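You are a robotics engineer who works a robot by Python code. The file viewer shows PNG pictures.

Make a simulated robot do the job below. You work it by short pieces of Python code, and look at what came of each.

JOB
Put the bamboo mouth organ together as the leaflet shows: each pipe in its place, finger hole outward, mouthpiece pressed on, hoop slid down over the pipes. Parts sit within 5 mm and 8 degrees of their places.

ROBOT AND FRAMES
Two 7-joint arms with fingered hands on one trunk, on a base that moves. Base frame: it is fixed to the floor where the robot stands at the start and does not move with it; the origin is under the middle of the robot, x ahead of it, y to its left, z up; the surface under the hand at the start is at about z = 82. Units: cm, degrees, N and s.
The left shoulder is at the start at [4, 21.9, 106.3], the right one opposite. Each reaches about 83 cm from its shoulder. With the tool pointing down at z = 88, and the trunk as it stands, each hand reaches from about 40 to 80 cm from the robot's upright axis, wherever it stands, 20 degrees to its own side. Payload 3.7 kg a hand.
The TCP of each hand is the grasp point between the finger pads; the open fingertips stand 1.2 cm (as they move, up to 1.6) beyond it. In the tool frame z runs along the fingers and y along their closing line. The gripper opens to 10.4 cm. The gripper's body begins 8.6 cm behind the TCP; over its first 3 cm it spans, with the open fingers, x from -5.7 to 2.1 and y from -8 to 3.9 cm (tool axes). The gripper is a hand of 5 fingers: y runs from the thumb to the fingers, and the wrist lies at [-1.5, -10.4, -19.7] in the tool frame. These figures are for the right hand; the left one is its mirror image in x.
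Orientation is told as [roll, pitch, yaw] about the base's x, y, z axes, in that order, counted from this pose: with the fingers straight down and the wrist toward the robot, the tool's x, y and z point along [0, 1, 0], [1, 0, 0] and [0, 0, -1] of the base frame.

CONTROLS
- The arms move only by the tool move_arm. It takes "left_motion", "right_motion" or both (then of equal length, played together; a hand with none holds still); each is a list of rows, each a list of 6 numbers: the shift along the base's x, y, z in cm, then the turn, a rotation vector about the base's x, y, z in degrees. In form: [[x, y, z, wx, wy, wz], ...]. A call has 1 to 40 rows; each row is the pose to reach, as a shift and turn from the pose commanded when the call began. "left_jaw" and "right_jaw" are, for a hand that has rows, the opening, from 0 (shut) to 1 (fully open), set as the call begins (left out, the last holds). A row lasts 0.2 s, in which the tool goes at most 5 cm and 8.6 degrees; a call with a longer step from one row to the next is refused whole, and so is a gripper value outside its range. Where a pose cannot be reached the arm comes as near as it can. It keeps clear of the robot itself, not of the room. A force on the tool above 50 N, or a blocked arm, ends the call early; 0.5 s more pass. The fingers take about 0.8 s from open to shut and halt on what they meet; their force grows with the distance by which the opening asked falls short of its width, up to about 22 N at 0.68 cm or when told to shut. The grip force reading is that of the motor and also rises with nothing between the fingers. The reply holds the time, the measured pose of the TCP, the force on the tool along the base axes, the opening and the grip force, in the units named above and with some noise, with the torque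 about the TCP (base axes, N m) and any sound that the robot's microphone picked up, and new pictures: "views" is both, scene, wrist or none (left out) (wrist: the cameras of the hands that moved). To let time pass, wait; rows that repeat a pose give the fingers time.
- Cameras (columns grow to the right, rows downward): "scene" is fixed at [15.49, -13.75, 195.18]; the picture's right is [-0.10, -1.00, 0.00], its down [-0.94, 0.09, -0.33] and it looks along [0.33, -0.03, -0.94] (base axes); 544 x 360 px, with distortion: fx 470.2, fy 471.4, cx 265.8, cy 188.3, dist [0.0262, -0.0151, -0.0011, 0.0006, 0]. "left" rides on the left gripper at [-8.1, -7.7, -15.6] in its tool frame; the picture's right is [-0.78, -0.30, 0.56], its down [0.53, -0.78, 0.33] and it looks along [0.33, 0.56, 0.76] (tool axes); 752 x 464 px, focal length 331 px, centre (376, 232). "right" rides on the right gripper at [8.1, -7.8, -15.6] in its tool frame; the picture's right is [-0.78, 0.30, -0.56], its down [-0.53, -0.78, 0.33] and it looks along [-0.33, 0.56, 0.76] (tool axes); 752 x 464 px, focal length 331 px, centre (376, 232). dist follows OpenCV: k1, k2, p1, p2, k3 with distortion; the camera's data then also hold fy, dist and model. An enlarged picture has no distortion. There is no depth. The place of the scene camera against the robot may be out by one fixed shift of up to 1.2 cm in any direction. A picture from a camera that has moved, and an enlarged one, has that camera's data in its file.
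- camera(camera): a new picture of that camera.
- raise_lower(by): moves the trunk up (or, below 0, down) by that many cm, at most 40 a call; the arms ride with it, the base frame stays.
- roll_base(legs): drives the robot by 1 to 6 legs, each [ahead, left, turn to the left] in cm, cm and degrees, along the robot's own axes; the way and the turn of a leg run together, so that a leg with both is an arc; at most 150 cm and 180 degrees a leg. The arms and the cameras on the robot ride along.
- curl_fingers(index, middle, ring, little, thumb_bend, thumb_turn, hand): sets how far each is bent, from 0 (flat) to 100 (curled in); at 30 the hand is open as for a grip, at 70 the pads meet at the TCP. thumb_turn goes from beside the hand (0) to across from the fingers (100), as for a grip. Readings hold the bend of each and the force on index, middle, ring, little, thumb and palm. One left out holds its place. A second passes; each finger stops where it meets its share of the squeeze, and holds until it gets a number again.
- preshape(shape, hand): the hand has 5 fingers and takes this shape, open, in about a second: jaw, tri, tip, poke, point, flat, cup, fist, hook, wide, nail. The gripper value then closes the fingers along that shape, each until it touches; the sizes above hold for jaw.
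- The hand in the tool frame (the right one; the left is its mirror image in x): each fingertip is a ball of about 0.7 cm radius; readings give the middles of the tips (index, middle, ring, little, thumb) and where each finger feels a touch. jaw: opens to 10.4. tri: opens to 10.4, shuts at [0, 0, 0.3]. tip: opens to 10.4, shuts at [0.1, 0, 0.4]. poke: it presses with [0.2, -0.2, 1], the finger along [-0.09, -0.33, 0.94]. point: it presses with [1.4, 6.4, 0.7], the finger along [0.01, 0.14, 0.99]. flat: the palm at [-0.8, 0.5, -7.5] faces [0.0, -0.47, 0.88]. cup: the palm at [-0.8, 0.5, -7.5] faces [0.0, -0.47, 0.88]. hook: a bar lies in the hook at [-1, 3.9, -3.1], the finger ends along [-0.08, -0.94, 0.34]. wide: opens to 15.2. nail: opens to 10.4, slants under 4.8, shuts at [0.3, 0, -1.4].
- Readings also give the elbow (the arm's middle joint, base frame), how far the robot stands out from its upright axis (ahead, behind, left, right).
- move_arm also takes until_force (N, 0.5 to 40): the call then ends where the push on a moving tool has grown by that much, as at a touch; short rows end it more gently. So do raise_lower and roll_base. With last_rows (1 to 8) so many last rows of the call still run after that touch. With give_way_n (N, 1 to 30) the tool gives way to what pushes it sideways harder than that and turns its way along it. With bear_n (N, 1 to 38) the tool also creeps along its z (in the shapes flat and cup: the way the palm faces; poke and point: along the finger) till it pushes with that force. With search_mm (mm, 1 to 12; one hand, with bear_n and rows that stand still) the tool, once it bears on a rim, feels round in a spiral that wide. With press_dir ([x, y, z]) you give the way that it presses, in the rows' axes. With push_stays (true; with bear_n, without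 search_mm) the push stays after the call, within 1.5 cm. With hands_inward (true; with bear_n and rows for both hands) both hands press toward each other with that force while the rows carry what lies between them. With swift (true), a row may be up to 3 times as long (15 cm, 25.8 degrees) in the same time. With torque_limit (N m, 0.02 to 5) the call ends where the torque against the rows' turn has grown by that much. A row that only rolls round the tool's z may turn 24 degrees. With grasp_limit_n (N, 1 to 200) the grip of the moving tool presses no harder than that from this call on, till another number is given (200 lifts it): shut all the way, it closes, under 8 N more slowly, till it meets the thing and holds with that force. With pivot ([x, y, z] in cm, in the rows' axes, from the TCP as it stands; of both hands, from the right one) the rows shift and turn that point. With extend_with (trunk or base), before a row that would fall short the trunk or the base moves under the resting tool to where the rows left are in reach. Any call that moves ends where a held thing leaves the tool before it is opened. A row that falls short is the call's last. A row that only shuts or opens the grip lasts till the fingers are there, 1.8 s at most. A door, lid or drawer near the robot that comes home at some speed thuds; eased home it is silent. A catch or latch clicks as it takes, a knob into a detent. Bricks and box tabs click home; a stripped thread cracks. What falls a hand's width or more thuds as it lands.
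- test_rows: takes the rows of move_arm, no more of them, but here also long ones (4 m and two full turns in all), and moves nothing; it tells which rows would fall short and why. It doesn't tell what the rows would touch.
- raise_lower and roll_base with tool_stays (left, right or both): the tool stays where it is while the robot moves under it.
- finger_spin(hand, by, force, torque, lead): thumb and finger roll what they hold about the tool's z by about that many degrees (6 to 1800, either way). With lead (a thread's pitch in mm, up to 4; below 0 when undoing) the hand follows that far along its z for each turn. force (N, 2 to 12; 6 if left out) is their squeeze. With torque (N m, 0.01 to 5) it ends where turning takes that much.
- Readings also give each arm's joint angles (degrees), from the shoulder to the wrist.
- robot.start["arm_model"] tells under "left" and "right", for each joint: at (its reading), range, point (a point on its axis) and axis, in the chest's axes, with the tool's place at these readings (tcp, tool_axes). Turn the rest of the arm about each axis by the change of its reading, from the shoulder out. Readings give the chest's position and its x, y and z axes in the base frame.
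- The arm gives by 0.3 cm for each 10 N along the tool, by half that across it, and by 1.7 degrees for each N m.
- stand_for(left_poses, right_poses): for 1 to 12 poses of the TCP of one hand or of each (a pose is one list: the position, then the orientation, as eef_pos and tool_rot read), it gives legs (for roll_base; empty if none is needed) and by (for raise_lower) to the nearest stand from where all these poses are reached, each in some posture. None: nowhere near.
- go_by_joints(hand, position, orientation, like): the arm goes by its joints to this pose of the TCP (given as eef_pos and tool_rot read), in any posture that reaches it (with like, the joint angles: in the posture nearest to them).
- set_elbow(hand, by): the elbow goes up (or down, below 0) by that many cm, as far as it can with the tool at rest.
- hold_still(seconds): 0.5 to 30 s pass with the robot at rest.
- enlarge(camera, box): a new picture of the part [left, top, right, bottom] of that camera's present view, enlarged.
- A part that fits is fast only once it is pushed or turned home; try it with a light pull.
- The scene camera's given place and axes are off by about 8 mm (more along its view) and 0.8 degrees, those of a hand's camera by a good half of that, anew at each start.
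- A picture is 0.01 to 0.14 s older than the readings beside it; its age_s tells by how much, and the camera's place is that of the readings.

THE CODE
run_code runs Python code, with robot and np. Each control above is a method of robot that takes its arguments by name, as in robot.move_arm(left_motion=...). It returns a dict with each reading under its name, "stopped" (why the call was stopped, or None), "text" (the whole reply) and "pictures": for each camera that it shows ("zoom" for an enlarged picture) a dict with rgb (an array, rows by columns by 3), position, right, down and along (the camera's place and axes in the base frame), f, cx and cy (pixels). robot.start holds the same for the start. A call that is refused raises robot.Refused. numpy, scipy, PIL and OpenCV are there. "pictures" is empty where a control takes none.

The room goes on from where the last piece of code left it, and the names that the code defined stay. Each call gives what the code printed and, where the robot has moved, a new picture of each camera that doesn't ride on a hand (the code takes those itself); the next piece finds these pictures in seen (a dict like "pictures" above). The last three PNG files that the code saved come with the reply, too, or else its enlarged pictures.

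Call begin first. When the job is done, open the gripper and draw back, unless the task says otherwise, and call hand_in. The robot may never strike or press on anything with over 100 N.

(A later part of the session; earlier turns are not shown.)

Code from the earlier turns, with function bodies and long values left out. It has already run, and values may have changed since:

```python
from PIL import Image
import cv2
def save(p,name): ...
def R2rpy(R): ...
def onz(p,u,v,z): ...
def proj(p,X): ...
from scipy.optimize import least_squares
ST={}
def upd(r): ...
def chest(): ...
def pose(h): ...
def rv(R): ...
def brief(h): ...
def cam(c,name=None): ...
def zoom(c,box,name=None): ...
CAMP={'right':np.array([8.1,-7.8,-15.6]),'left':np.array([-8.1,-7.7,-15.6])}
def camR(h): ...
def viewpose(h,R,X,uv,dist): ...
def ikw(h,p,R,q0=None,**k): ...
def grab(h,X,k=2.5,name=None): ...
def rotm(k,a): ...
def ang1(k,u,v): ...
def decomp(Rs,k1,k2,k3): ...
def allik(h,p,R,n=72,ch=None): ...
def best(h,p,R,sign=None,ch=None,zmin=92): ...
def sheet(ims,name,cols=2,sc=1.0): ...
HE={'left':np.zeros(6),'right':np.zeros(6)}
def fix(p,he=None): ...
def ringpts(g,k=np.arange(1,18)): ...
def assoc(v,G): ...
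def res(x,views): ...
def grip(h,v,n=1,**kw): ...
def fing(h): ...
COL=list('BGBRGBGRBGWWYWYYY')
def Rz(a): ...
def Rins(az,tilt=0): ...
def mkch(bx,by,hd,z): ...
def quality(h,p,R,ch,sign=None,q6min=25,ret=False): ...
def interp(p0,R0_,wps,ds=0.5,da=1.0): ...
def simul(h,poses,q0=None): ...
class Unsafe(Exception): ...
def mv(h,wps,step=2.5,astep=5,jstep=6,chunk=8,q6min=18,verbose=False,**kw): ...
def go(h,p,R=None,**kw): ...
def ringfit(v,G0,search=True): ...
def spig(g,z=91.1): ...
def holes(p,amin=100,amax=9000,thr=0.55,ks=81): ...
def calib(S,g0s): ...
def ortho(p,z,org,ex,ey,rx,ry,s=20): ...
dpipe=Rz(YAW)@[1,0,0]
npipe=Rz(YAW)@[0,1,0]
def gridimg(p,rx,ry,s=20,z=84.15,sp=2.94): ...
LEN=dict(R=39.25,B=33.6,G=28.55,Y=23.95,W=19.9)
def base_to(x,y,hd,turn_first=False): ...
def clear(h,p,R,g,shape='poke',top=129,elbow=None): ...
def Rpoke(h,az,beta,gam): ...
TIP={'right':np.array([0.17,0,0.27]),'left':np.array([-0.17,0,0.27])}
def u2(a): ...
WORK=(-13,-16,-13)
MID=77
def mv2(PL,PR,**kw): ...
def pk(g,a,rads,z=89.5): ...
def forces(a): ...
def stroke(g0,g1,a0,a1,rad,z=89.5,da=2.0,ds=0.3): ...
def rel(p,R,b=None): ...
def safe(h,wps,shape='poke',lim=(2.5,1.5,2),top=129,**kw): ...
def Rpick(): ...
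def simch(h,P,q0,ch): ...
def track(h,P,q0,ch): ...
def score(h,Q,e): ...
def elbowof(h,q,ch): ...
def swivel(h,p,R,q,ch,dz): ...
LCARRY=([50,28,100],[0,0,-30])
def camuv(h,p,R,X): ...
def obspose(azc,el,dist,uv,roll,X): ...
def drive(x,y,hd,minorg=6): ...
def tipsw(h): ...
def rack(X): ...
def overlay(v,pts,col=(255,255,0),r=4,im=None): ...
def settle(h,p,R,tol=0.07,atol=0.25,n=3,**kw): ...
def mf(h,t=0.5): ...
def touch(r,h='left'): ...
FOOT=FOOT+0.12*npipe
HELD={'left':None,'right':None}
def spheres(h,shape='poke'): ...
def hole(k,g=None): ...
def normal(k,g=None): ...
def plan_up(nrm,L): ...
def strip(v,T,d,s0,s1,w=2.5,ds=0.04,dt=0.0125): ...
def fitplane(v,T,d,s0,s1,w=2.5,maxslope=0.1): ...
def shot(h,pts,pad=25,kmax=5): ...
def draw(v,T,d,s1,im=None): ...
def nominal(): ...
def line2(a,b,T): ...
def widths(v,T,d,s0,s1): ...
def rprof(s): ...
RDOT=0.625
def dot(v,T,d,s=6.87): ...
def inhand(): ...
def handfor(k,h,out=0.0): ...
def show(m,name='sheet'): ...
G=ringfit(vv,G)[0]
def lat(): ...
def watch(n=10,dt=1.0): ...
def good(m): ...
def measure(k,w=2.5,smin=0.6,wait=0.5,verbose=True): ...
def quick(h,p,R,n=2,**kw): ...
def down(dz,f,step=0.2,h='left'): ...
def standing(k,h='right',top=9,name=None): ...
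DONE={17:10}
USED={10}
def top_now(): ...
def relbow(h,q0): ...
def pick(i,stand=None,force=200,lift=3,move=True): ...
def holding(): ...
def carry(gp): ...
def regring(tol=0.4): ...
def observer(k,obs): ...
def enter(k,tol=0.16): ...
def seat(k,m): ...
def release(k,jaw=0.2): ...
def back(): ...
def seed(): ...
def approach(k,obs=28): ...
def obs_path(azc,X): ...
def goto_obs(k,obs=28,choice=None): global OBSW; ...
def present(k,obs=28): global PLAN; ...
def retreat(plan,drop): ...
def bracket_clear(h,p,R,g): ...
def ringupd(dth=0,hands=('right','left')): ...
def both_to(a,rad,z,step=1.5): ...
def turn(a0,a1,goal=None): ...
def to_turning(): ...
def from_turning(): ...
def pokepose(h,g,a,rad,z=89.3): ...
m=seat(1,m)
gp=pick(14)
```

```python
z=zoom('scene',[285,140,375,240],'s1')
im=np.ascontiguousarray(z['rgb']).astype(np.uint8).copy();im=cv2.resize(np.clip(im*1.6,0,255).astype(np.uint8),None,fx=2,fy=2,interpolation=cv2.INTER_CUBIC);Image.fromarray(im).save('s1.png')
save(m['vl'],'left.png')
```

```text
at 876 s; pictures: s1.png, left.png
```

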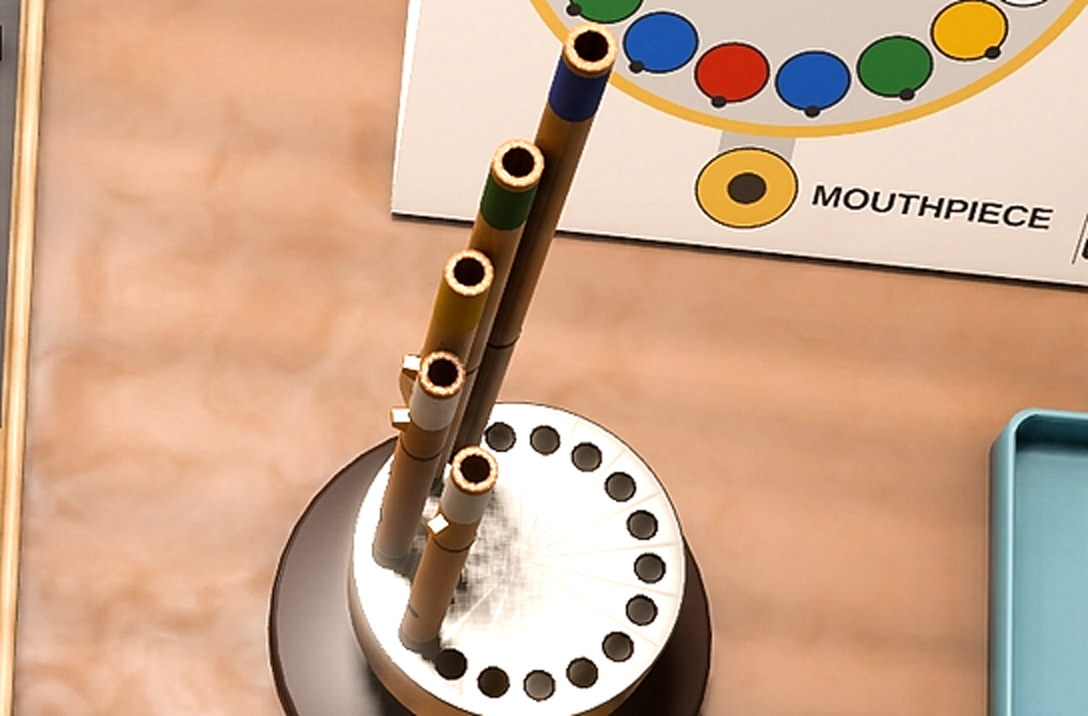

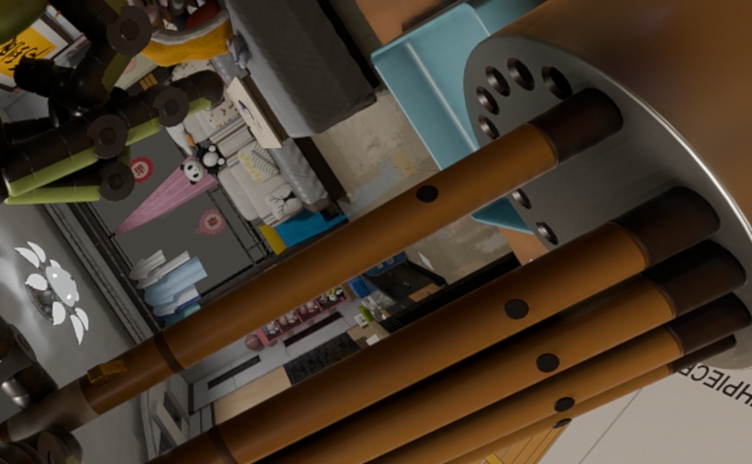

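```python
def putback(i,gp):
    # swing the hand so the foot comes over its notch, then lower
    off,sc=lat();L=HELD['left'];droop=0.0009*L*L;side=off+0.5*droop;print('side',side)
    R=Rz(np.degrees(side/L)*-1)@Rpick();go('left',gp+[0,0,1.6],R,step=0.7)
    v=grab('left',gp-9*dpipe,1.4);q=fitplane(v,FOOT[i]+[0,0,1.0],dpipe,L-15,L-3.5,1.5,0.1);print(q['c'],q['m'],q['score'])
    Image.fromarray(gridimg(v,(-1,26),(2.903*i-6,2.903*i+6),32,z=85.2,sp=2.903)).save('g1.png')
putback(14,gp)
```

```text
side -0.895044875
-0.1500000000000048 -0.0059233449477354705 2.9
at 877 s; pictures: scene, g1.png
```

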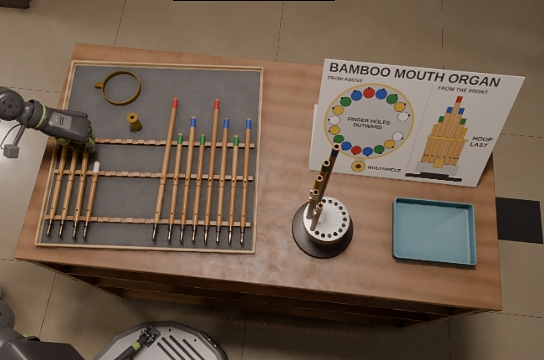

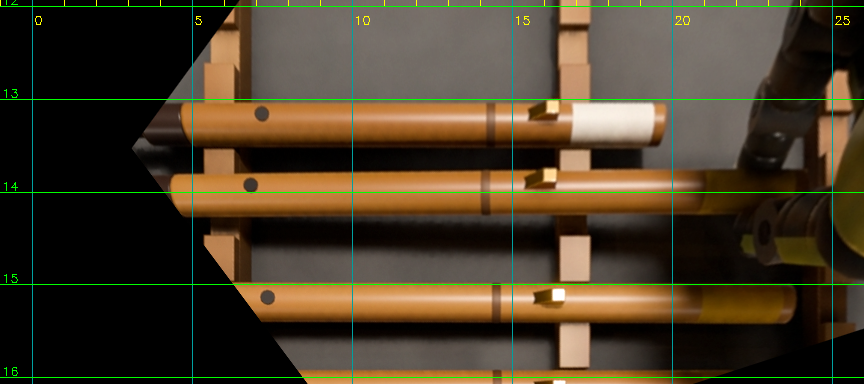

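```python
p,R=pose('left');quick('left',p+0.1*npipe,R);r=down(p[2]-gp[2]-0.42,3);print(pose('left')[0][2]-gp[2])
grip('left',0.0,grasp_limit_n=4,n=3);grip('left',0.14);HELD['left']=None;USED.discard(14)
go('left',gp+[0,0,3.5],R,step=0.7);v=grab('left',gp-9*dpipe,1.4);Image.fromarray(gridimg(v,(-1,26),(2.903*14-6,2.903*14+6),32,sp=2.903)).save('g1.png')
go('left',gp+[0,0,11],Rpick(),step=2);safe('left',[rel(*LCARRY)],'tri',step=3,astep=6)
print(drive(*WORK));grip('left',1.0);upd(robot.preshape(shape='poke',hand='left'))
def obsposeL(azc,el,dist,uv,roll,X):
    M=np.diag([1,-1,1.]);p,R=obspose(-azc,el,dist,(752-uv[0],uv[1]),-roll,M@X)
    return M@p,M@R@np.diag([-1,1,1.])
ch=chest();c0=pose('left');q0=np.array(ST['left_joint angles'])
for azc in(45,60,75):
    X=np.r_[G[:2],97]+4*u2(azc);out=[]
    for uv in[(552,210),(500,130),(570,300)]:
        for roll in(-40,-20,0,20,40):
            for el in(15,30):
                p,R=obsposeL(azc,el,20,uv,roll,X);P=interp(*c0,[(p,R)],4,8)
                cl=np.min([clear('left',a,b,G) for a,b in P],0);Q,e=track('left',P,q0,ch)
                if cl[0]>3 and cl[1]>2 and cl[2]>2.5: out.append((round(score('left',Q,e)),uv,roll,el,cl,p,np.round(R2rpy(R))))
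    out.sort(key=lambda t:-t[0]);print(azc)
    for o in out[:4]: print(*o)
```

```text
down 1.25 of 1.2299999999999915 F [-0.6, -0.1, 0.2] stop False []
0.3999999999999915
[-12.81, -15.89, -13.5]
45
-1 (552, 210) -40 30 [7.77 6.95 2.82] [ 55.27 -24.77  90.92] [-50.  -1. -73.]
-1 (552, 210) 20 15 [ 5.18 12.51  2.86] [ 56.65 -31.66  96.85] [ -16.  -49. -114.]
-1 (552, 210) 20 30 [ 4.56 15.49  4.38] [ 56.59 -31.72  97.81] [  -9.  -35. -119.]
-1 (552, 210) 40 15 [ 3.84 14.08  5.56] [ 55.87 -32.13 100.16] [  15.  -51. -143.]
60
-1 (552, 210) -40 15 [6.72 3.97 5.27] [ 52.59 -23.7   89.17] [-64.  -8. -57.]
-1 (552, 210) -40 30 [7.97 6.95 7.09] [ 53.5  -22.12  90.92] [-50.  -1. -58.]
-1 (552, 210) -20 15 [7.38 5.97 3.3 ] [ 54.81 -25.55  91.01] [-53. -24. -65.]
-1 (552, 210) -20 30 [ 8.05 10.28  4.44] [ 55.5  -24.36  92.57] [-41. -15. -69.]
75
23 (570, 300) -40 30 [8.55 7.72 9.29] [ 53.66 -22.17  93.02] [-56.  -9. -33.]
17 (552, 210) -40 30 [ 7.97  6.71 11.01] [ 51.11 -20.01  90.92] [-50.  -1. -43.]
15 (570, 300) -40 15 [7.89 3.74 7.78] [ 53.34 -23.37  91.57] [-71. -13. -30.]
7 (552, 210) -40 15 [6.72 3.42 9.16] [ 50.64 -21.77  89.17] [-64.  -8. -42.]
at 898 s; pictures: scene, g1.png
```

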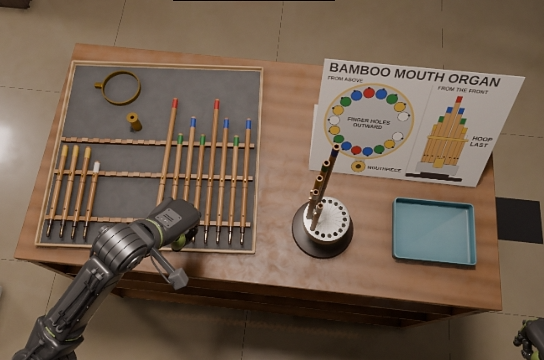

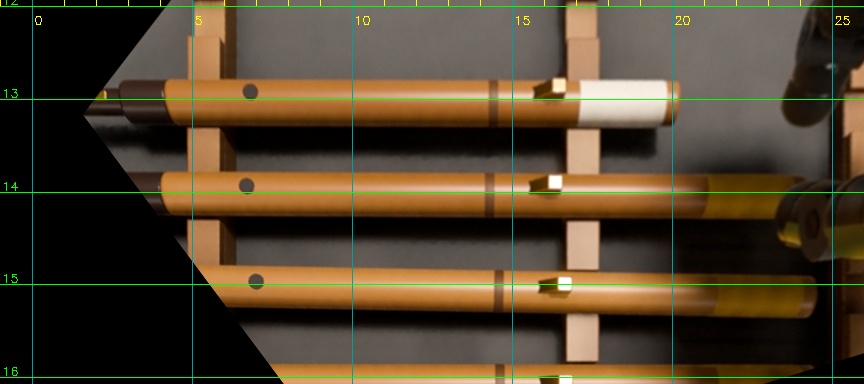

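```python
def rolls(h,ks,name='c1',show_=True):
    upd(robot.hold_still(seconds=0.6));d=np.array([0,0,1.]);Ts={k:hole(k)-[0,0,2.93] for k in ks}
    v=shot(h,[T+s*d for T in Ts.values() for s in(3,9)],pad=22);o=fix(v)['position'];im=np.clip(np.asarray(v['rgb'])*1.4,0,255).astype(np.uint8).copy();out={};fits={}
    for k,T in Ts.items():
        view=np.degrees(np.arctan2(*(o-T)[1::-1]));off=(normal(k)-view+180)%360-180
        q=fitplane(v,T,d,3.3,9,1.0,0.025);fits[k]=(q,off)
    cs=[q['c'] for q,off in fits.values() if abs(off)<24 and q['score']>2.6];c0=np.median(cs) if cs else 0
    for k,T in Ts.items():
        q,off=fits[k];own=q['score']>2.6 and abs(q['c']-c0)<0.06;n=np.cross(d,T-o);n/=np.linalg.norm(n)
        T2=T+((q['c']+q['m']*0.7) if own else c0)*n;x=dot(v,T2,d)
        if x and abs(x['s']-6.87)<0.45 and abs(off)<55: out[k]=round(float((x['az']-normal(k)+180)%360-180),1);cv2.circle(im,tuple(int(a) for a in proj(fix(v),T2+x['s']*d+RDOT*u2(x['az']))),3,(0,255,0),-1)
        print(f"  k{k} view off {off:.0f} c {q['c']:.2f} sc {q['score']:.1f} own {own} roll {out.get(k)}")
        cv2.circle(im,tuple(int(a) for a in proj(fix(v),T2+6.2*d+RDOT*u2(normal(k)))),2,(255,0,0),-1)
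    if show_: Image.fromarray(im).save(name+'.png')
    return out
LOBS=obsposeL(75,30,20,(570,300),-40,np.r_[G[:2],97]+4*u2(75))
safe('left',[LOBS]);print(brief('left'))
R1=rolls('left',[1,17,16,15,14])
```

```text
l p=[ 53.85 -22.26  93.07] rot=[-56.3, -9.0, -32.8] F=[-0.5, 1.0, -0.8] open=0.0 gf=0.0 q=[64.7, 19.9, -32.2, 44.6, 99.5, -65.2, -5.4] stop=None
  k1 view off 54 c 0.14 sc 2.9 own True roll -6.9
  k17 view off 6 c 0.17 sc 2.8 own True roll 6.1
  k16 view off -19 c 0.17 sc 3.0 own True roll 14.9
  k15 view off -42 c 0.16 sc 3.0 own True roll 14.4
  k14 view off -65 c -0.33 sc 2.0 own False roll None
at 903 s; pictures: scene, c1.png
```

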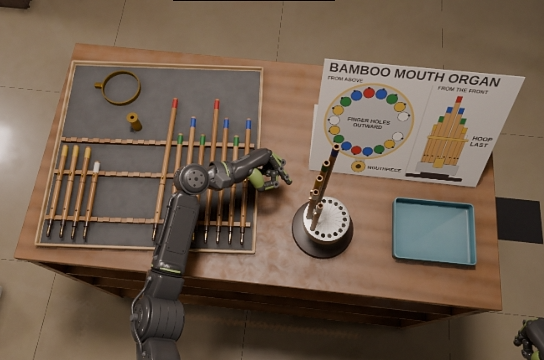

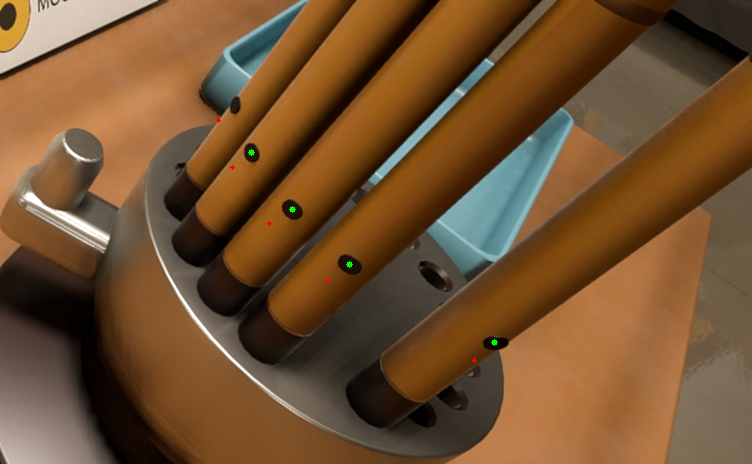

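```python
def stroke(g0,g1,a0,a1,rad,z=89.5,da=2.0,ds=0.3,dz=0):
    n=int(np.ceil(max(abs(a1-a0)/da,np.linalg.norm(np.array(g1[:2])-g0[:2])/ds)))
    P=lambda h,t:pokepose(h,np.array(g0[:2])+(np.array(g1[:2])-g0[:2])*t,a0+(a1-a0)*t,rad,z)
    i=0
    while i<n:
        j=min(n,i+40);rows={}
        for h in('left','right'):
            p0,R_=P(h,i/n);rows[h+'_motion']=[[float(x) for x in np.r_[P(h,t/n)[0]-p0,rv(P(h,t/n)[1]@R_.T)]] for t in range(i+1,j+1)]
        t=robot.test_rows(**rows)['text']
        if not t.startswith('every row is in reach'): raise Unsafe(t[:400])
        r=upd(robot.move_arm(**rows));i=j
        if r['stopped']: raise Unsafe(r['stopped'])
def turn(a0,a1,goal=None,da=1.5,fmin=10,unload=0):
    for h in('left','right'):
        c=bracket_clear(h,*pokepose(h,G,a0,5.7,89.5),G);g=G.copy();g[4]+=a1-a0;c2=min(bracket_clear(h,*pokepose(h,g,a1,r_,89.5),g) for r_ in(5.7,7,9))
        if min(c,c2)<0.25: raise Unsafe('bracket %s %.2f %.2f'%(h,c,c2))
    both_to(a0,11.5,96,2.5);both_to(a0,10,89.6);both_to(a0,7.3,89.5,1);ringupd();th0=G[4]
    pk(G,a0,[6.9,6.5,6.2,6.0]);rad=6.0
    for it in range(8):
        rad-=0.15;pk(G,a0,[rad+0.07,rad]);s=forces(a0);fl=np.array(ST['left_mean force'])@u2(a0);fr=np.array(ST['right_mean force'])@u2(a0+180)
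        if min(fl,fr)>fmin or max(fl,fr)>fmin+6: break
    print(round(rad,2),s)
    if unload:
        rows=[[0,0,unload*(j+1)/4,0,0,0] for j in range(4)];upd(robot.move_arm(left_motion=rows,right_motion=rows));print('unloaded',forces(a0))
    g1=G.copy() if goal is None else np.array(goal)
    stroke(G,g1,a0,a1,rad,da=da,ds=0.2);print(forces(a1));G[:2]=g1[:2]
    if unload:
        rows=[[0,0,-unload*(j+1)/6,0,0,0] for j in range(6)];upd(robot.move_arm(left_motion=rows,right_motion=rows));print('set down',forces(a1))
    pk(G,a1,[rad+0.25,rad+0.4,rad+0.55,6.4,7,8,9]);ringupd(a1-a0);print('turned',round(G[4]-th0,1))
    both_to(a1,11.5,96,2)
def look(ks):
    safe('left',[pokepose('left',G,70,15,98),LOBS]);o=rolls('left',ks);return o
safe('right',[pokepose('right',G,70,17,99)]);safe('left',[pokepose('left',G,70,15,98)])
turn(60,90,da=0.4)
R2=look([17,16,15,14])
```

```text
right [  44.3   -30.29   91.55    4.08 -259.71] n 11 gap seen 0.32
left [  44.6   -30.2    91.55    4.08 -259.72] n 4 gap seen 0.32
5.4 L rad 15.4 tan -0.2 z -3.4 | R rad 21.8 tan -0.9 z 0.8 tips [-0.16, 0.27, 0.42] [0.21, -0.04, 0.34]
L rad 15.0 tan -3.9 z 2.5 | R rad 14.8 tan -1.7 z -2.0 tips [-0.15, 0.45, 0.41] [0.33, -0.59, 0.17]
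right [  43.05  -29.96   91.55    4.08 -225.69] n 10 gap seen 0.2
left [  43.34  -30.03   91.55    4.08 -225.7 ] n 2 gap seen 0.69
turned 34.0
  k17 view off 50 c 0.36 sc 1.9 own False roll -57.6
  k16 view off 27 c 0.22 sc 3.0 own True roll 3.0
  k15 view off 3 c 0.25 sc 2.9 own True roll 10.4
  k14 view off -22 c 0.26 sc 2.9 own True roll 11.4
at 953 s; pictures: scene, c1.png
```

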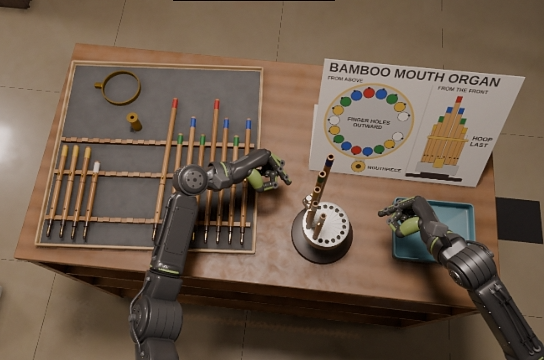

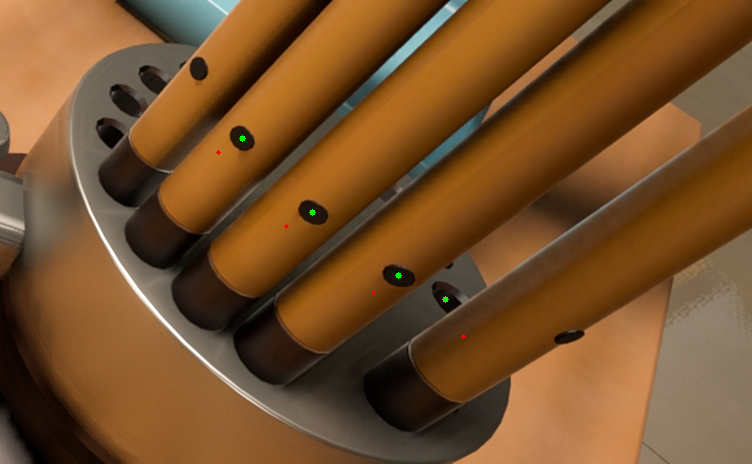

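```python
G[4]-=20
safe('left',[pokepose('left',G,70,15,98)])
def scenecheck(name='s1'):
    z=zoom('scene',[280,150,375,262]);z['h']='scene';im=overlay(z,hole(np.arange(1,18)),(255,0,0),3);im=overlay(z,[spig(G)],(0,255,0),8,im);im=overlay(z,[hole(0)],(0,255,255),5,im);Image.fromarray(im).save(name+'.png');return z
HE['scene']=np.zeros(6);z=scenecheck()
print(G,holes(z,60,900,0.6,41))
```

```text
[  43.05  -29.96   91.55    4.08 -245.69] [[269.98 292.71  13.76  13.38]
 [290.06 289.15  13.89  12.96]
 [307.11 279.09  13.69  12.93]
 [319.46 263.89  13.81  12.85]
 [325.16 245.32  13.5   12.73]
 [324.06 226.    13.44  12.62]
 [258.83 210.03  14.13  13.03]
 [316.12 207.61  13.5   12.32]
 [302.32 193.16  13.58  12.5 ]
 [284.63 183.52  12.87  12.31]
 [264.76 180.35  13.11  12.26]
 [ 41.39 176.36  10.85   7.86]
 [239.55 126.03  13.64  12.96]
 [255.51  75.88  14.29  12.9 ]
 [419.4   57.26  10.58   8.19]
 [370.53  52.24  16.57  13.07]
 [283.05  21.11  15.35  13.43]]
at 957 s; pictures: scene, s1.png
```

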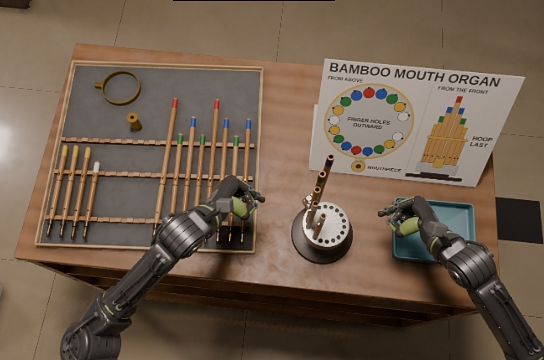

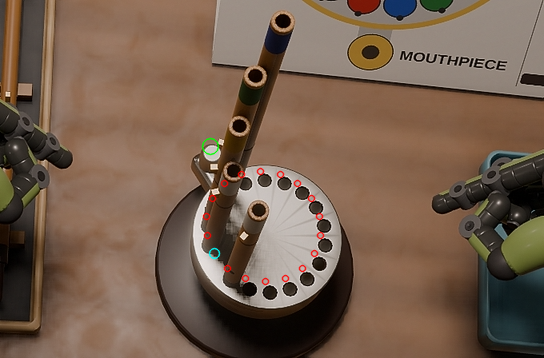

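```python
hs=holes(z,60,900,0.6,41)[:,:2];Pp=proj(fix(z),hole(np.arange(2,13)))+[4,10];idx=np.linalg.norm(hs[None]-Pp[:,None],axis=2);ok=idx.min(1)<6
ks=np.arange(2,13)[ok];uv=hs[idx.argmin(1)[ok]]
tops={k:hole(k)+[0,0,LEN[COL[i]]-2.93] for k,i in DONE.items()};Pt=np.array(list(tops.values()));it_=np.linalg.norm(hs[None]-(proj(fix(z),Pt)+[4,10])[:,None],axis=2);print(it_.min(1))
A3=np.vstack([hole(ks),Pt[it_.min(1)<8]]);U=np.vstack([uv,hs[it_.argmin(1)[it_.min(1)<8]]])
s=least_squares(lambda x:np.r_[(proj(fix(z,x),A3)-U).ravel()/0.5,x/0.8],np.zeros(6));HE['scene']=s.x;print(s.x,(proj(fix(z),A3)-U).round(1).T)
def szoom(X,w=90):
    u,v=proj(fix(dict(seen['scene'],h='scene')),X);z=zoom('scene',[u-w/2,v-w/3,u+w/2,v+w/3]);z['h']='scene';return z
z=szoom(np.r_[G[:2],105]);im=cv2.resize(np.asarray(z['rgb']).astype(np.uint8),None,fx=2,fy=2,interpolation=cv2.INTER_CUBIC)
for k in DONE:
    for X,c in((hole(k)+[0,0,13.67]+0.85*u2(normal(k)),(255,0,0)),(tops[k],(0,255,0))): cv2.circle(im,tuple(int(2*a) for a in proj(fix(z),X)),2,c,-1)
Image.fromarray(im).save('s1.png')
```

```text
[31.82  0.81  1.06  0.71  0.54]
[ 0.21 -0.38  0.89  0.17 -0.19  0.21] [[ 0.1 -0.1 -0.1 -0.2 -0.1 -0.1 -0.1  0.1  0.1  0.2  0.   0.2 -0.1 -0. ]
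 [-0.3 -0.3 -0.2 -0.1  0.  -0.1  0.2  0.1  0.2  0.2  0.5 -0.2 -0.4  0.3]]
at 957 s; pictures: s1.png
```

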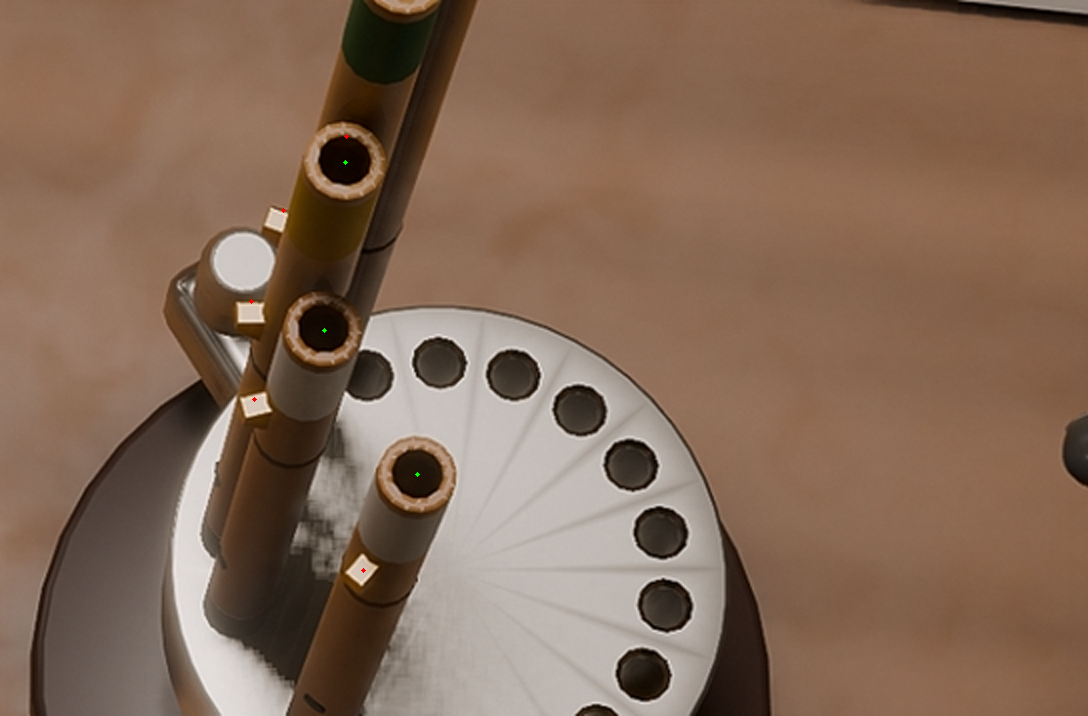

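```python
def ptop(k,g=None): return hole(k,g)+[0,0,LEN[COL[DONE[k]]]-2.93]
def scan(g0=None,wide=0,name=None,verbose=True):
    g0=(G if g0 is None else g0).copy()
    zs=[szoom(np.r_[g0[:2],zz]) for zz in(94,107,121)];H=[holes(z,250,1500,0.6,61)[:,:2] for z in zs]
    E=[k for k in range(1,18) if k not in DONE]
    def pts(g): return np.vstack([hole(k,g) for k in E]+[ptop(k,g) for k in DONE])
    def match(g,tol):
        o=[]
        for z,hs in zip(zs,H):
            if not len(hs): continue
            D=np.linalg.norm(proj(fix(z),pts(g))[:,None]-hs[None],axis=2);o+=[(z,i,hs[D[i].argmin()]) for i in range(len(D)) if D[i].min()<tol]
        return o
    def refine(g,tols):
        for tol in tols:
            M=match(g,tol)
            if len(M)<4: return g,0,9
            s=least_squares(lambda x:np.concatenate([proj(fix(z),pts([x[0],x[1],g[2],g[3],x[2]])[i])-uv for z,i,uv in M]),g[[0,1,4]],loss='soft_l1',f_scale=0.7);g=g.copy();g[[0,1,4]]=s.x
        return g,len(M),float(np.std(s.fun))
    C=[refine(g0+[dx,dy,0,0,dt],(18,8,4)) for dt in(np.arange(-wide,wide+1,10) if wide else[0]) for dx,dy in([(0,0),(.7,0),(-.7,0),(0,.7),(0,-.7)] if wide else[(0,0)])]
    g,n,e=max(C,key=lambda c:c[1]-c[2]);z=zs[1];q=fix(z);rgb=np.asarray(z['rgb']).astype(float);out={}
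    big=cv2.resize(rgb.astype(np.uint8),None,fx=2,fy=2,interpolation=cv2.INTER_CUBIC);f=big.astype(float)
    mask=((f[...,0]>190)&(f[...,0]-f[...,2]>14)&(f[...,2]>135)).astype(np.uint8);mask=cv2.morphologyEx(mask,cv2.MORPH_OPEN,np.ones((11,11),np.uint8))
    nl,lab,st,cen=cv2.connectedComponentsWithStats(mask);M=match(g,6)
    for k in DONE:
        ax=hole(k,g)+[0,0,13.67];tp=[onz(fix(zz),*uv,ptop(k,g)[2])-ptop(k,g) for zz,i,uv in M if i==len(E)+list(DONE).index(k)]
        if tp: ax=ax+np.mean(tp,0)*16.6/LEN[COL[DONE[k]]]
        c=[]
        for j in range(1,nl):
            if not 250<st[j,4]<900: continue
            Y=onz(q,*((cen[j]+0.5)/2),ax[2])-ax;a=(np.degrees(np.arctan2(Y[1],Y[0]))-normal(k,g)+180)%360-180
            if abs(np.hypot(*Y[:2])-0.85)<0.13 and abs(a)<45: c.append((abs(a),round(float(a),1),j))
        if c: out[k]=min(c)[1];cv2.circle(big,tuple(int(x) for x in cen[min(c)[2]]),2,(0,160,0),-1)
        cv2.circle(big,tuple(int(2*x) for x in proj(q,ax+0.85*u2(normal(k,g)))),2,(255,0,0),-1)
    if name: Image.fromarray(big).save(name+'.png')
    if verbose: print('scan',g,'n',n,'err',round(e,2),'rolls',out)
    return g,out
def ringupd(dth=0,hands=None):
    g,o=scan(G+[0,0,0,0,dth],wide=20 if dth else 0);G[:]=g;LOG.append((round(g[4],1),o))
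LOG=[]
scan(name='s1');scan()
turn(92,62,goal=[44,-30.5],da=6,fmin=12)
```

```text
scan [  43.06  -29.95   91.55    4.08 -245.68] n 22 err 0.4 rolls {17: 5.6, 16: 14.6, 15: 12.8, 1: -0.9}
scan [  43.06  -29.95   91.55    4.08 -245.68] n 22 err 0.39 rolls {17: 5.6, 16: 14.6, 15: 12.8, 1: -0.9}
scan [  43.06  -29.95   91.55    4.08 -245.68] n 22 err 0.39 rolls {17: 5.6, 16: 14.6, 15: 12.8, 1: -0.9}
5.4 L rad 20.0 tan 2.2 z -1.9 | R rad 16.1 tan 0.5 z 0.7 tips [-0.2, -0.34, 0.15] [0.14, 0.27, 0.35]
L rad 17.7 tan 7.6 z -1.6 | R rad 17.8 tan 8.1 z 3.1 tips [-0.42, -0.97, -0.18] [0.23, 0.36, 0.48]
scan [  43.19  -30.43   91.55    4.08 -271.19] n 23 err 0.43 rolls {17: 12.9, 1: 3.9}
turned -25.5
at 979 s; pictures: scene, s1.png
```

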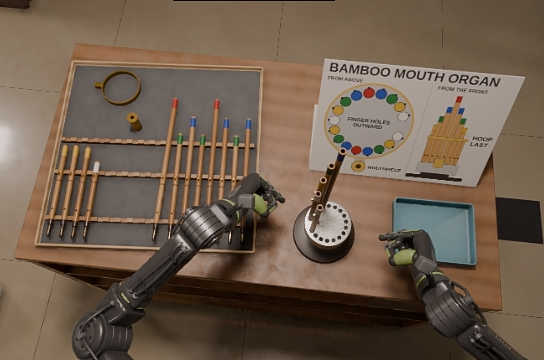

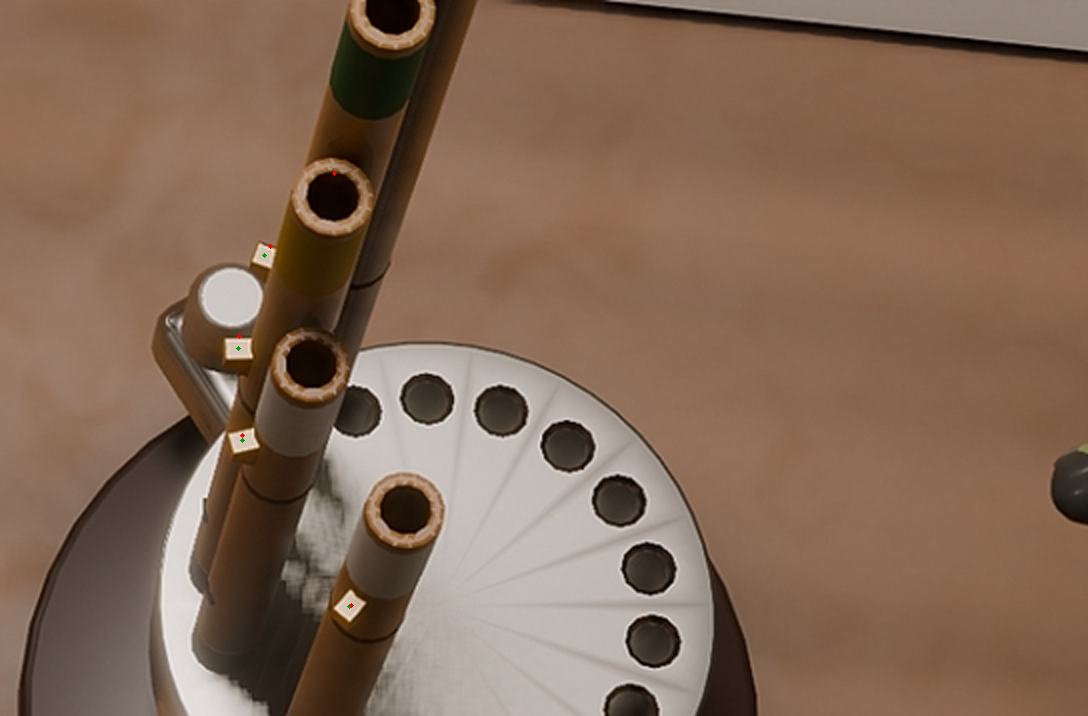

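```python
turn(62,92,da=0.6,fmin=14,unload=0.3);print(LOG[-2:])
```

```text
scan [  43.19  -30.43   91.55    4.08 -271.2 ] n 24 err 0.43 rolls {17: 12.8, 1: 3.3}
5.4 L rad 17.1 tan -1.3 z -0.9 | R rad 17.2 tan -2.1 z 0.8 tips [-0.2, 0.1, 0.34] [0.2, 0.05, 0.3]
unloaded L rad 20.0 tan -1.3 z -4.7 | R rad 18.6 tan -1.3 z -1.2 tips [-0.59, -0.71, 0.02] [0.22, 0.29, 0.38]
L rad 7.4 tan -4.7 z 1.0 | R rad 2.7 tan 0.0 z -0.1 tips [-0.33, 0.19, 0.26] [0.23, 0.33, 0.4]
set down L rad 7.8 tan -6.2 z 3.4 | R rad 2.8 tan 0.9 z 1.4 tips [-0.14, -0.09, 0.34] [0.14, 0.37, 0.4]
scan [  40.68  -30.41   91.55    4.08 -209.09] n 13 err 0.42 rolls {15: 8.2, 14: 15.1}
turned 62.1
[(np.float64(-271.2), {17: 12.8, 1: 3.3}), (np.float64(-209.1), {15: 8.2, 14: 15.1})]
at 1012 s; pictures: scene, 1661_zoom.png, 1662_zoom.png, 1663_zoom.png
```

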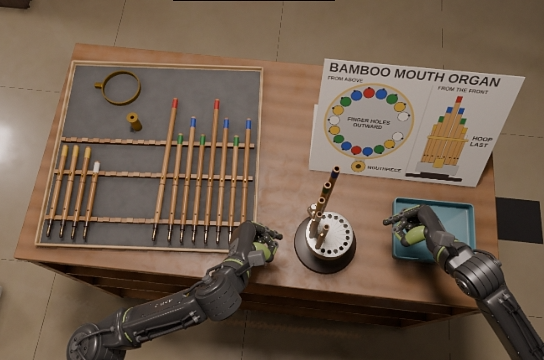

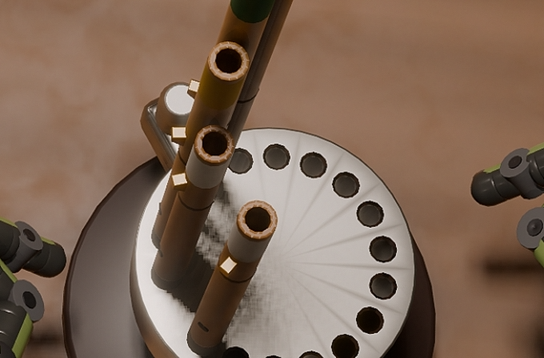

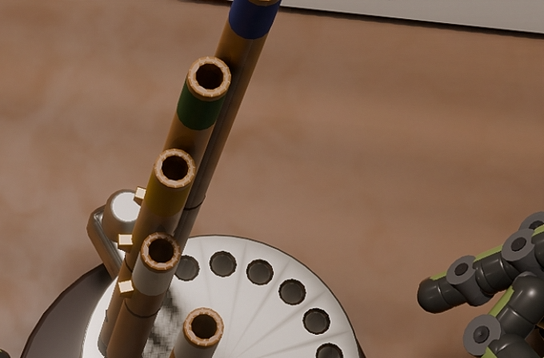

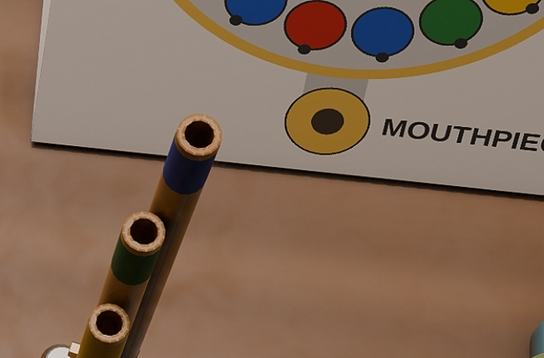

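```python
g,o=scan(np.array([40.68,-30.41,91.55,4.08,-249.1]),wide=20,name='s1');G[:]=g;LOG[-1]=(round(g[4],1),o)
```

```text
scan [  40.67  -30.4    91.55    4.08 -249.25] n 23 err 0.46 rolls {17: 9.8, 16: 17.7, 1: 1.2}
at 1012 s; pictures: s1.png
```

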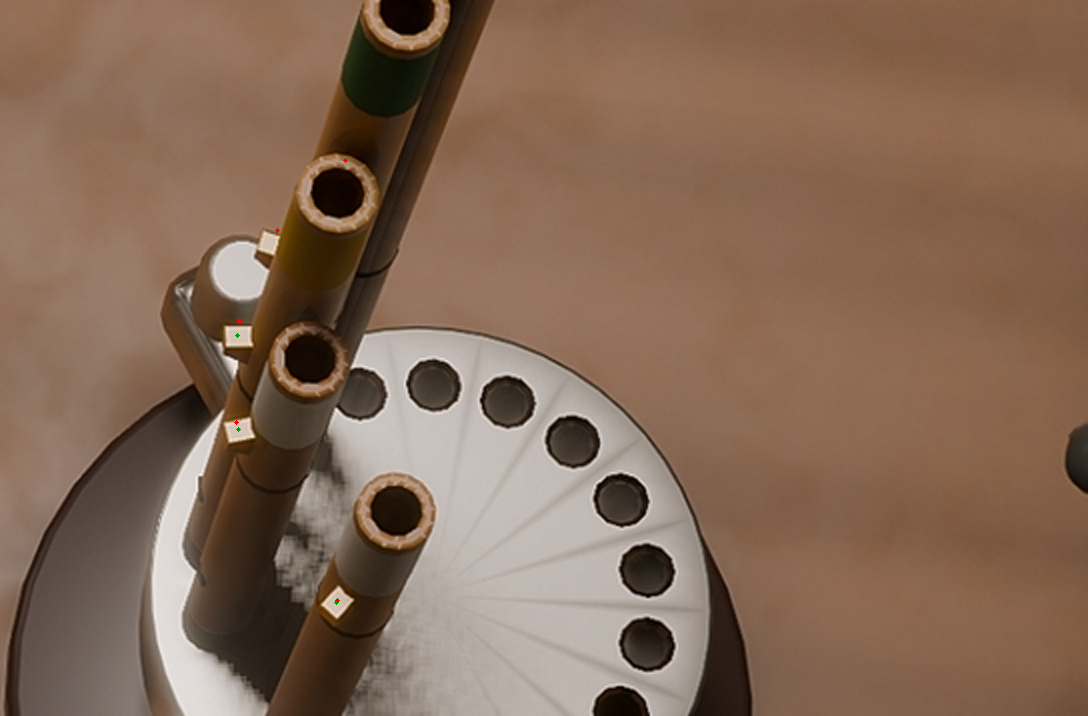

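```python
def pokepose(h,g,a,rad,z=89.3):
    if h=='left': R=Rpoke(h,MID+180-12+(a-MID)*0.6,40,-125);c=a
    else: R=Rpoke(h,MID+12+(a-MID)*0.6,40,125);c=a+180
    return np.r_[g[:2],z]+rad*u2(c)-R@TIP[h],R
def ringupd(dth=0,hands=None,dxy=None):
    best_=None
    for sh in([0,0],[-1.5,0],[-3,0],[1.5,0]) if dth else([0,0],):
        g,o,n=scan2(G+[sh[0],sh[1],0,0,dth],30 if dth else 0)
        if best_ is None or n>best_[2]: best_=(g,o,n)
        if n>=20: break
    g,o,n=best_;print('ring',g,'n',n,o)
    if n<14: raise Unsafe('ring lost')
    G[:]=g;LOG.append((round(g[4],1),o))
import io,contextlib
def scan2(g0,wide):
    b=io.StringIO()
    with contextlib.redirect_stdout(b): g,o=scan(g0,wide,name='s1')
    return g,o,int(b.getvalue().split(' n ')[1].split()[0])
both_to(70,12,96.5,2.5)
turn(50,95,goal=[43.5,-30.8],da=1.8,fmin=11)
```

```text
ring [  40.67  -30.4    91.55    4.08 -249.25] n 23 {17: 9.9, 16: 17.7, 1: 1.3}
5.4 L rad 12.7 tan -0.0 z -0.9 | R rad 14.6 tan -2.0 z -2.6 tips [-0.24, 0.06, 0.26] [0.24, 0.05, 0.22]
L rad 5.5 tan -5.4 z 0.3 | R rad 0.1 tan -0.1 z -0.3 tips [-0.24, 0.18, 0.41] [0.15, 0.13, 0.31]
ring [  40.92  -30.59   91.55    4.08 -236.53] n 22 {17: 7.0, 16: 17.0, 15: 16.5}
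turned 12.7
at 1040 s; pictures: scene, s1.png
```

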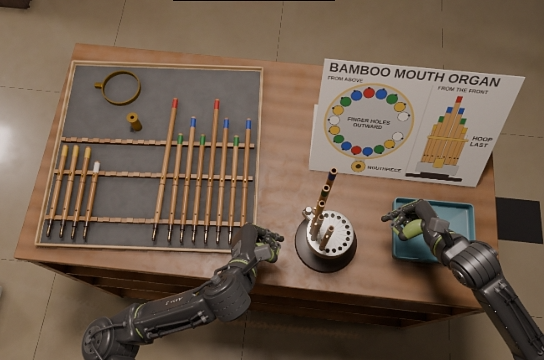

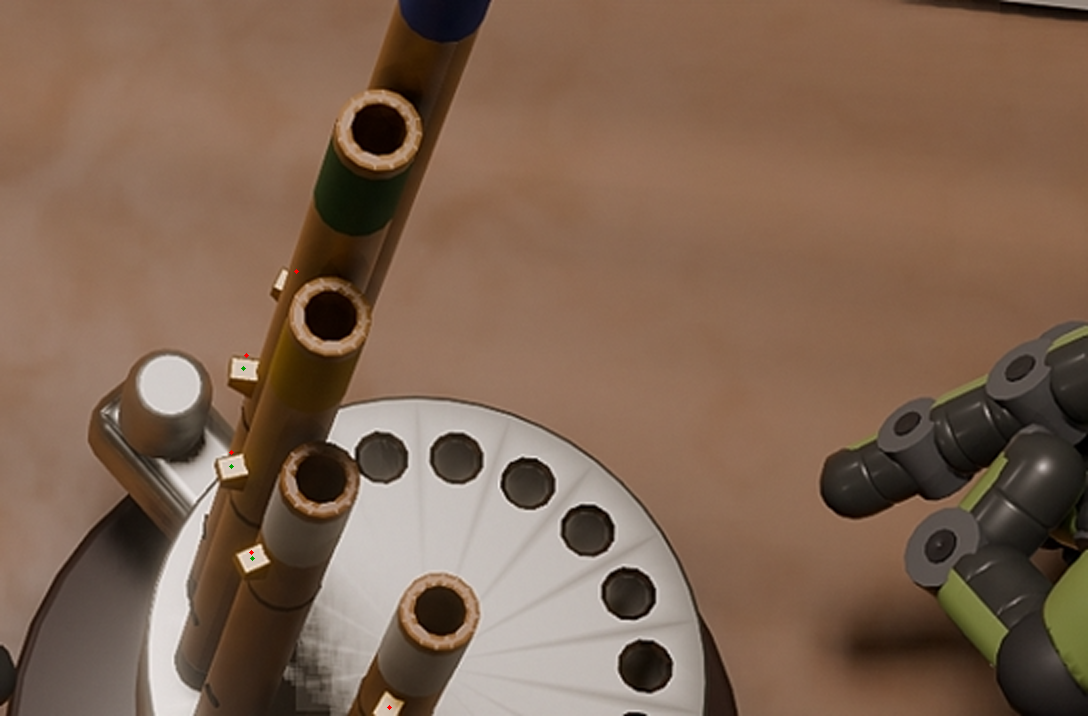

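```python
def squeeze(a0,fmin):
    both_to(a0,11.5,96,2.5);both_to(a0,10,89.6);both_to(a0,7.3,89.5,1);ringupd()
    pk(G,a0,[6.9,6.5,6.2,6.0]);pk(G,a0,[5.85,5.7,5.6]);rad=5.6
    for it in range(8):
        s=forces(a0);fl=np.array(ST['left_mean force'])@u2(a0);fr=np.array(ST['right_mean force'])@u2(a0+180)
        if (fl+fr)/2>fmin or max(fl,fr)>fmin+8: break
        rad-=0.1;dl=-0.1*u2(a0);upd(robot.move_arm(left_motion=[[float(x) for x in np.r_[dl,0,0,0]]]*2,right_motion=[[float(x) for x in np.r_[-dl,0,0,0]]]*2))
    print(round(rad,2),s);return rad
def letgo(a1,dth):
    rows=lambda sg:[[float(x) for x in np.r_[sg*r_*u2(a1),0,0,0]] for r_ in(0.2,0.4,0.6,0.9,1.4,2.2,3.2)]
    upd(robot.move_arm(left_motion=rows(1),right_motion=rows(-1)));th0=G[4];ringupd(dth if dth else 0.01);print('turned',round(G[4]-th0,1));both_to(a1,11.5,96,2)
def turn(a0,a1,goal=None,da=1.5,fmin=20):
    for h in('left','right'):
        c=bracket_clear(h,*pokepose(h,G,a0,5.7,89.5),G);g=G.copy();g[4]+=a1-a0;c2=min(bracket_clear(h,*pokepose(h,g,a1,r_,89.5),g) for r_ in(5.7,7,9))
        if min(c,c2)<0.25: raise Unsafe('bracket %s %.2f %.2f'%(h,c,c2))
    rad=squeeze(a0,fmin)
    if goal is not None:
        stroke(G,np.array(goal),a0,a0,rad,ds=0.25);G[:2]=goal;print('slid',forces(a0))
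    if a1!=a0: stroke(G,G,a0,a1,rad,da=da);print(forces(a1))
    letgo(a1,a1-a0)
turn(72,72,goal=[44.8,-31.0])
```

```text
ring [  40.92  -30.59   91.55    4.08 -236.53] n 24 {17: 6.9, 16: 17.1, 15: 16.0, 1: -0.7}
4.8 L rad 17.8 tan -0.9 z -0.1 | R rad 17.1 tan -1.4 z 0.4 tips [-0.25, 0.08, 0.2] [0.21, 0.11, 0.32]
slid L rad 10.4 tan 2.4 z 1.3 | R rad 14.7 tan -2.6 z -2.3 tips [-0.31, 0.13, 0.26] [0.3, -0.16, 0.23]
ring [  42.59  -30.62   91.55    4.08 -233.58] n 21 {17: 5.5, 16: 15.2, 15: 17.3}
turned 2.9
at 1069 s; pictures: scene, s1.png
```

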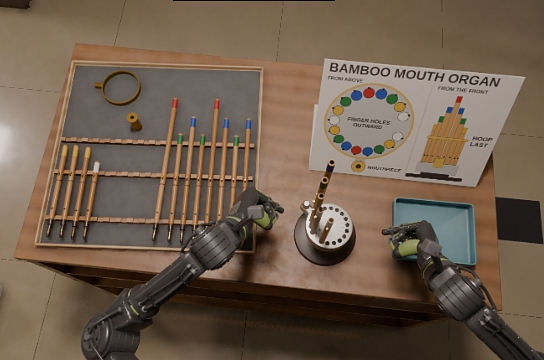

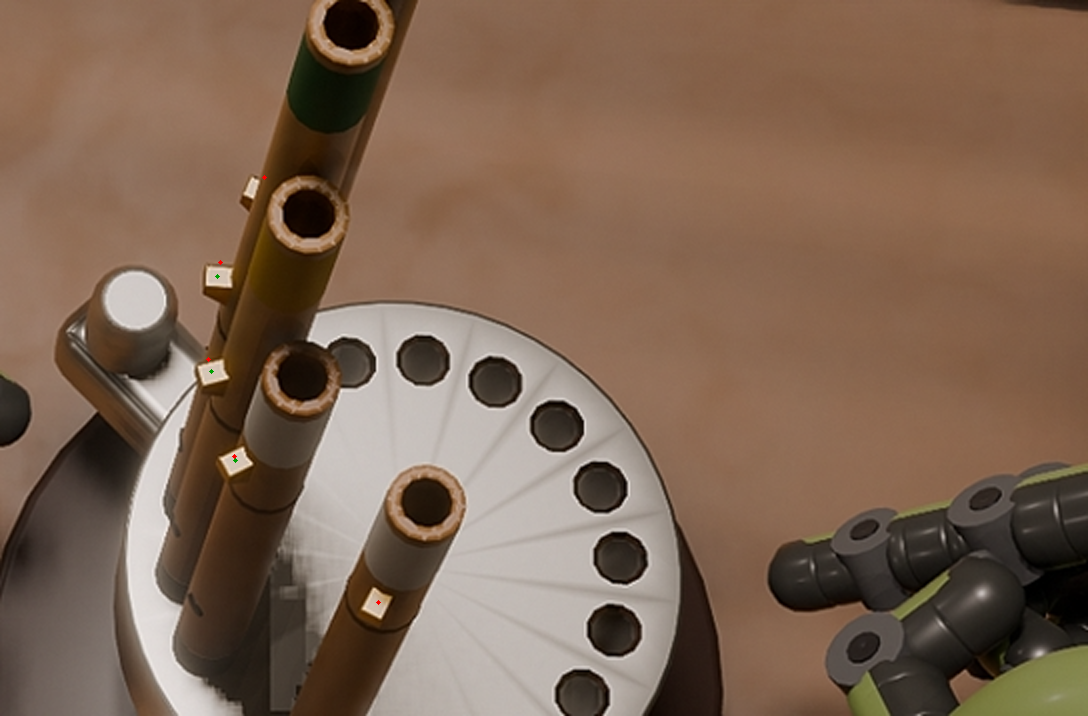

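```python
upd(robot.move_arm(left_motion=[[0]*6],right_motion=[[0]*6],grasp_limit_n=200));fing('left');fing('right')
def squeeze(a0,fmin,off=0.7):
    both_to(a0,11.5,96,2.5);both_to(a0,10,89.6);both_to(a0,7.3,89.5,1);ringupd()
    g=G.copy();g[:2]+=off*u2(a0+90)[:2]
    pk(g,a0,[6.9,6.5,6.2,6.0]);pk(g,a0,[5.85,5.7,5.6]);rad=5.6
    for it in range(4):
        s=forces(a0);fl=np.array(ST['left_mean force'])@u2(a0);fr=np.array(ST['right_mean force'])@u2(a0+180)
        if (fl+fr)/2>fmin or max(fl,fr)>fmin+8: break
        rad-=0.2;dl=-0.2*u2(a0);r=upd(robot.move_arm(left_motion=[[float(x) for x in np.r_[dl,0,0,0]]]*2,right_motion=[[float(x) for x in np.r_[-dl,0,0,0]]]*2))
    print(round(rad,2),forces(a0),ST.get('left_touch'),ST.get('right_touch'));return rad
def turn(a0,a1,goal=None,da=1.5,fmin=18,off=0.7):
    for h in('left','right'):
        c=bracket_clear(h,*pokepose(h,G,a0,5.7,89.5),G);g=G.copy();g[4]+=a1-a0;c2=min(bracket_clear(h,*pokepose(h,g,a1,r_,89.5),g) for r_ in(5.7,7,9))
        if min(c,c2)<0.25: raise Unsafe('bracket %s %.2f %.2f'%(h,c,c2))
    rad=squeeze(a0,fmin,off)
    if goal is not None:
        stroke(G,np.array(goal),a0,a0,rad,ds=0.25);G[:2]=goal;print('slid',forces(a0))
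    if a1!=a0: stroke(G,G,a0,a1,rad,da=da);print(forces(a1),ST.get('left_touch'),ST.get('right_touch'))
    letgo(a1,a1-a0)
turn(66,102,da=2.2)
```

```text
poke 0.0 [71.0, 93.0, 95.0, 96.0, 100.0, 100.0] [[-0.26, -0.01, 0.3], [0.86, -0.43, -4.68], [2.46, -0.69, -5.43], [3.68, -0.82, -6.18], [-0.58, -0.32, -4.02]] [0.0, 0.1, 0.1, 0.1, 0.1, 0.0]
poke 0.0 [71.0, 93.0, 95.0, 96.0, 100.0, 100.0] [[0.24, 0.05, 0.28], [-0.88, -0.28, -4.68], [-2.54, -0.74, -5.5], [-3.76, -0.85, -6.22], [0.59, -0.24, -4.15]] [0.1, 0.0, 0.0, 0.0, 0.0, 0.1]
ring [  42.58  -30.62   91.55    4.08 -233.59] n 20 {17: 5.3, 16: 14.7, 15: 16.5}
5.0 L rad 18.3 tan 4.0 z 1.0 | R rad 17.1 tan -2.7 z 0.2 tips [-0.3, 0.02, 0.27] [0.23, -0.13, 0.29] [[-0.5, 0.19, 0.95], None, None, None, None] [[0.5, 0.22, 0.94], None, None, None, None]
L rad 9.1 tan 3.5 z 1.3 | R rad 12.6 tan -3.7 z 0.1 tips [-0.34, -1.04, -0.21] [0.2, 0.44, 0.39] [[-0.69, -1.05, 0.57], None, None, None, None] [[0.44, 0.75, 1.03], None, None, None, None]
ring [  43.38  -30.46   91.55    4.08 -211.95] n 20 {17: 4.4, 16: 14.7, 15: 15.3, 14: 16.0}
turned 21.6
at 1094 s; pictures: scene, s1.png
```

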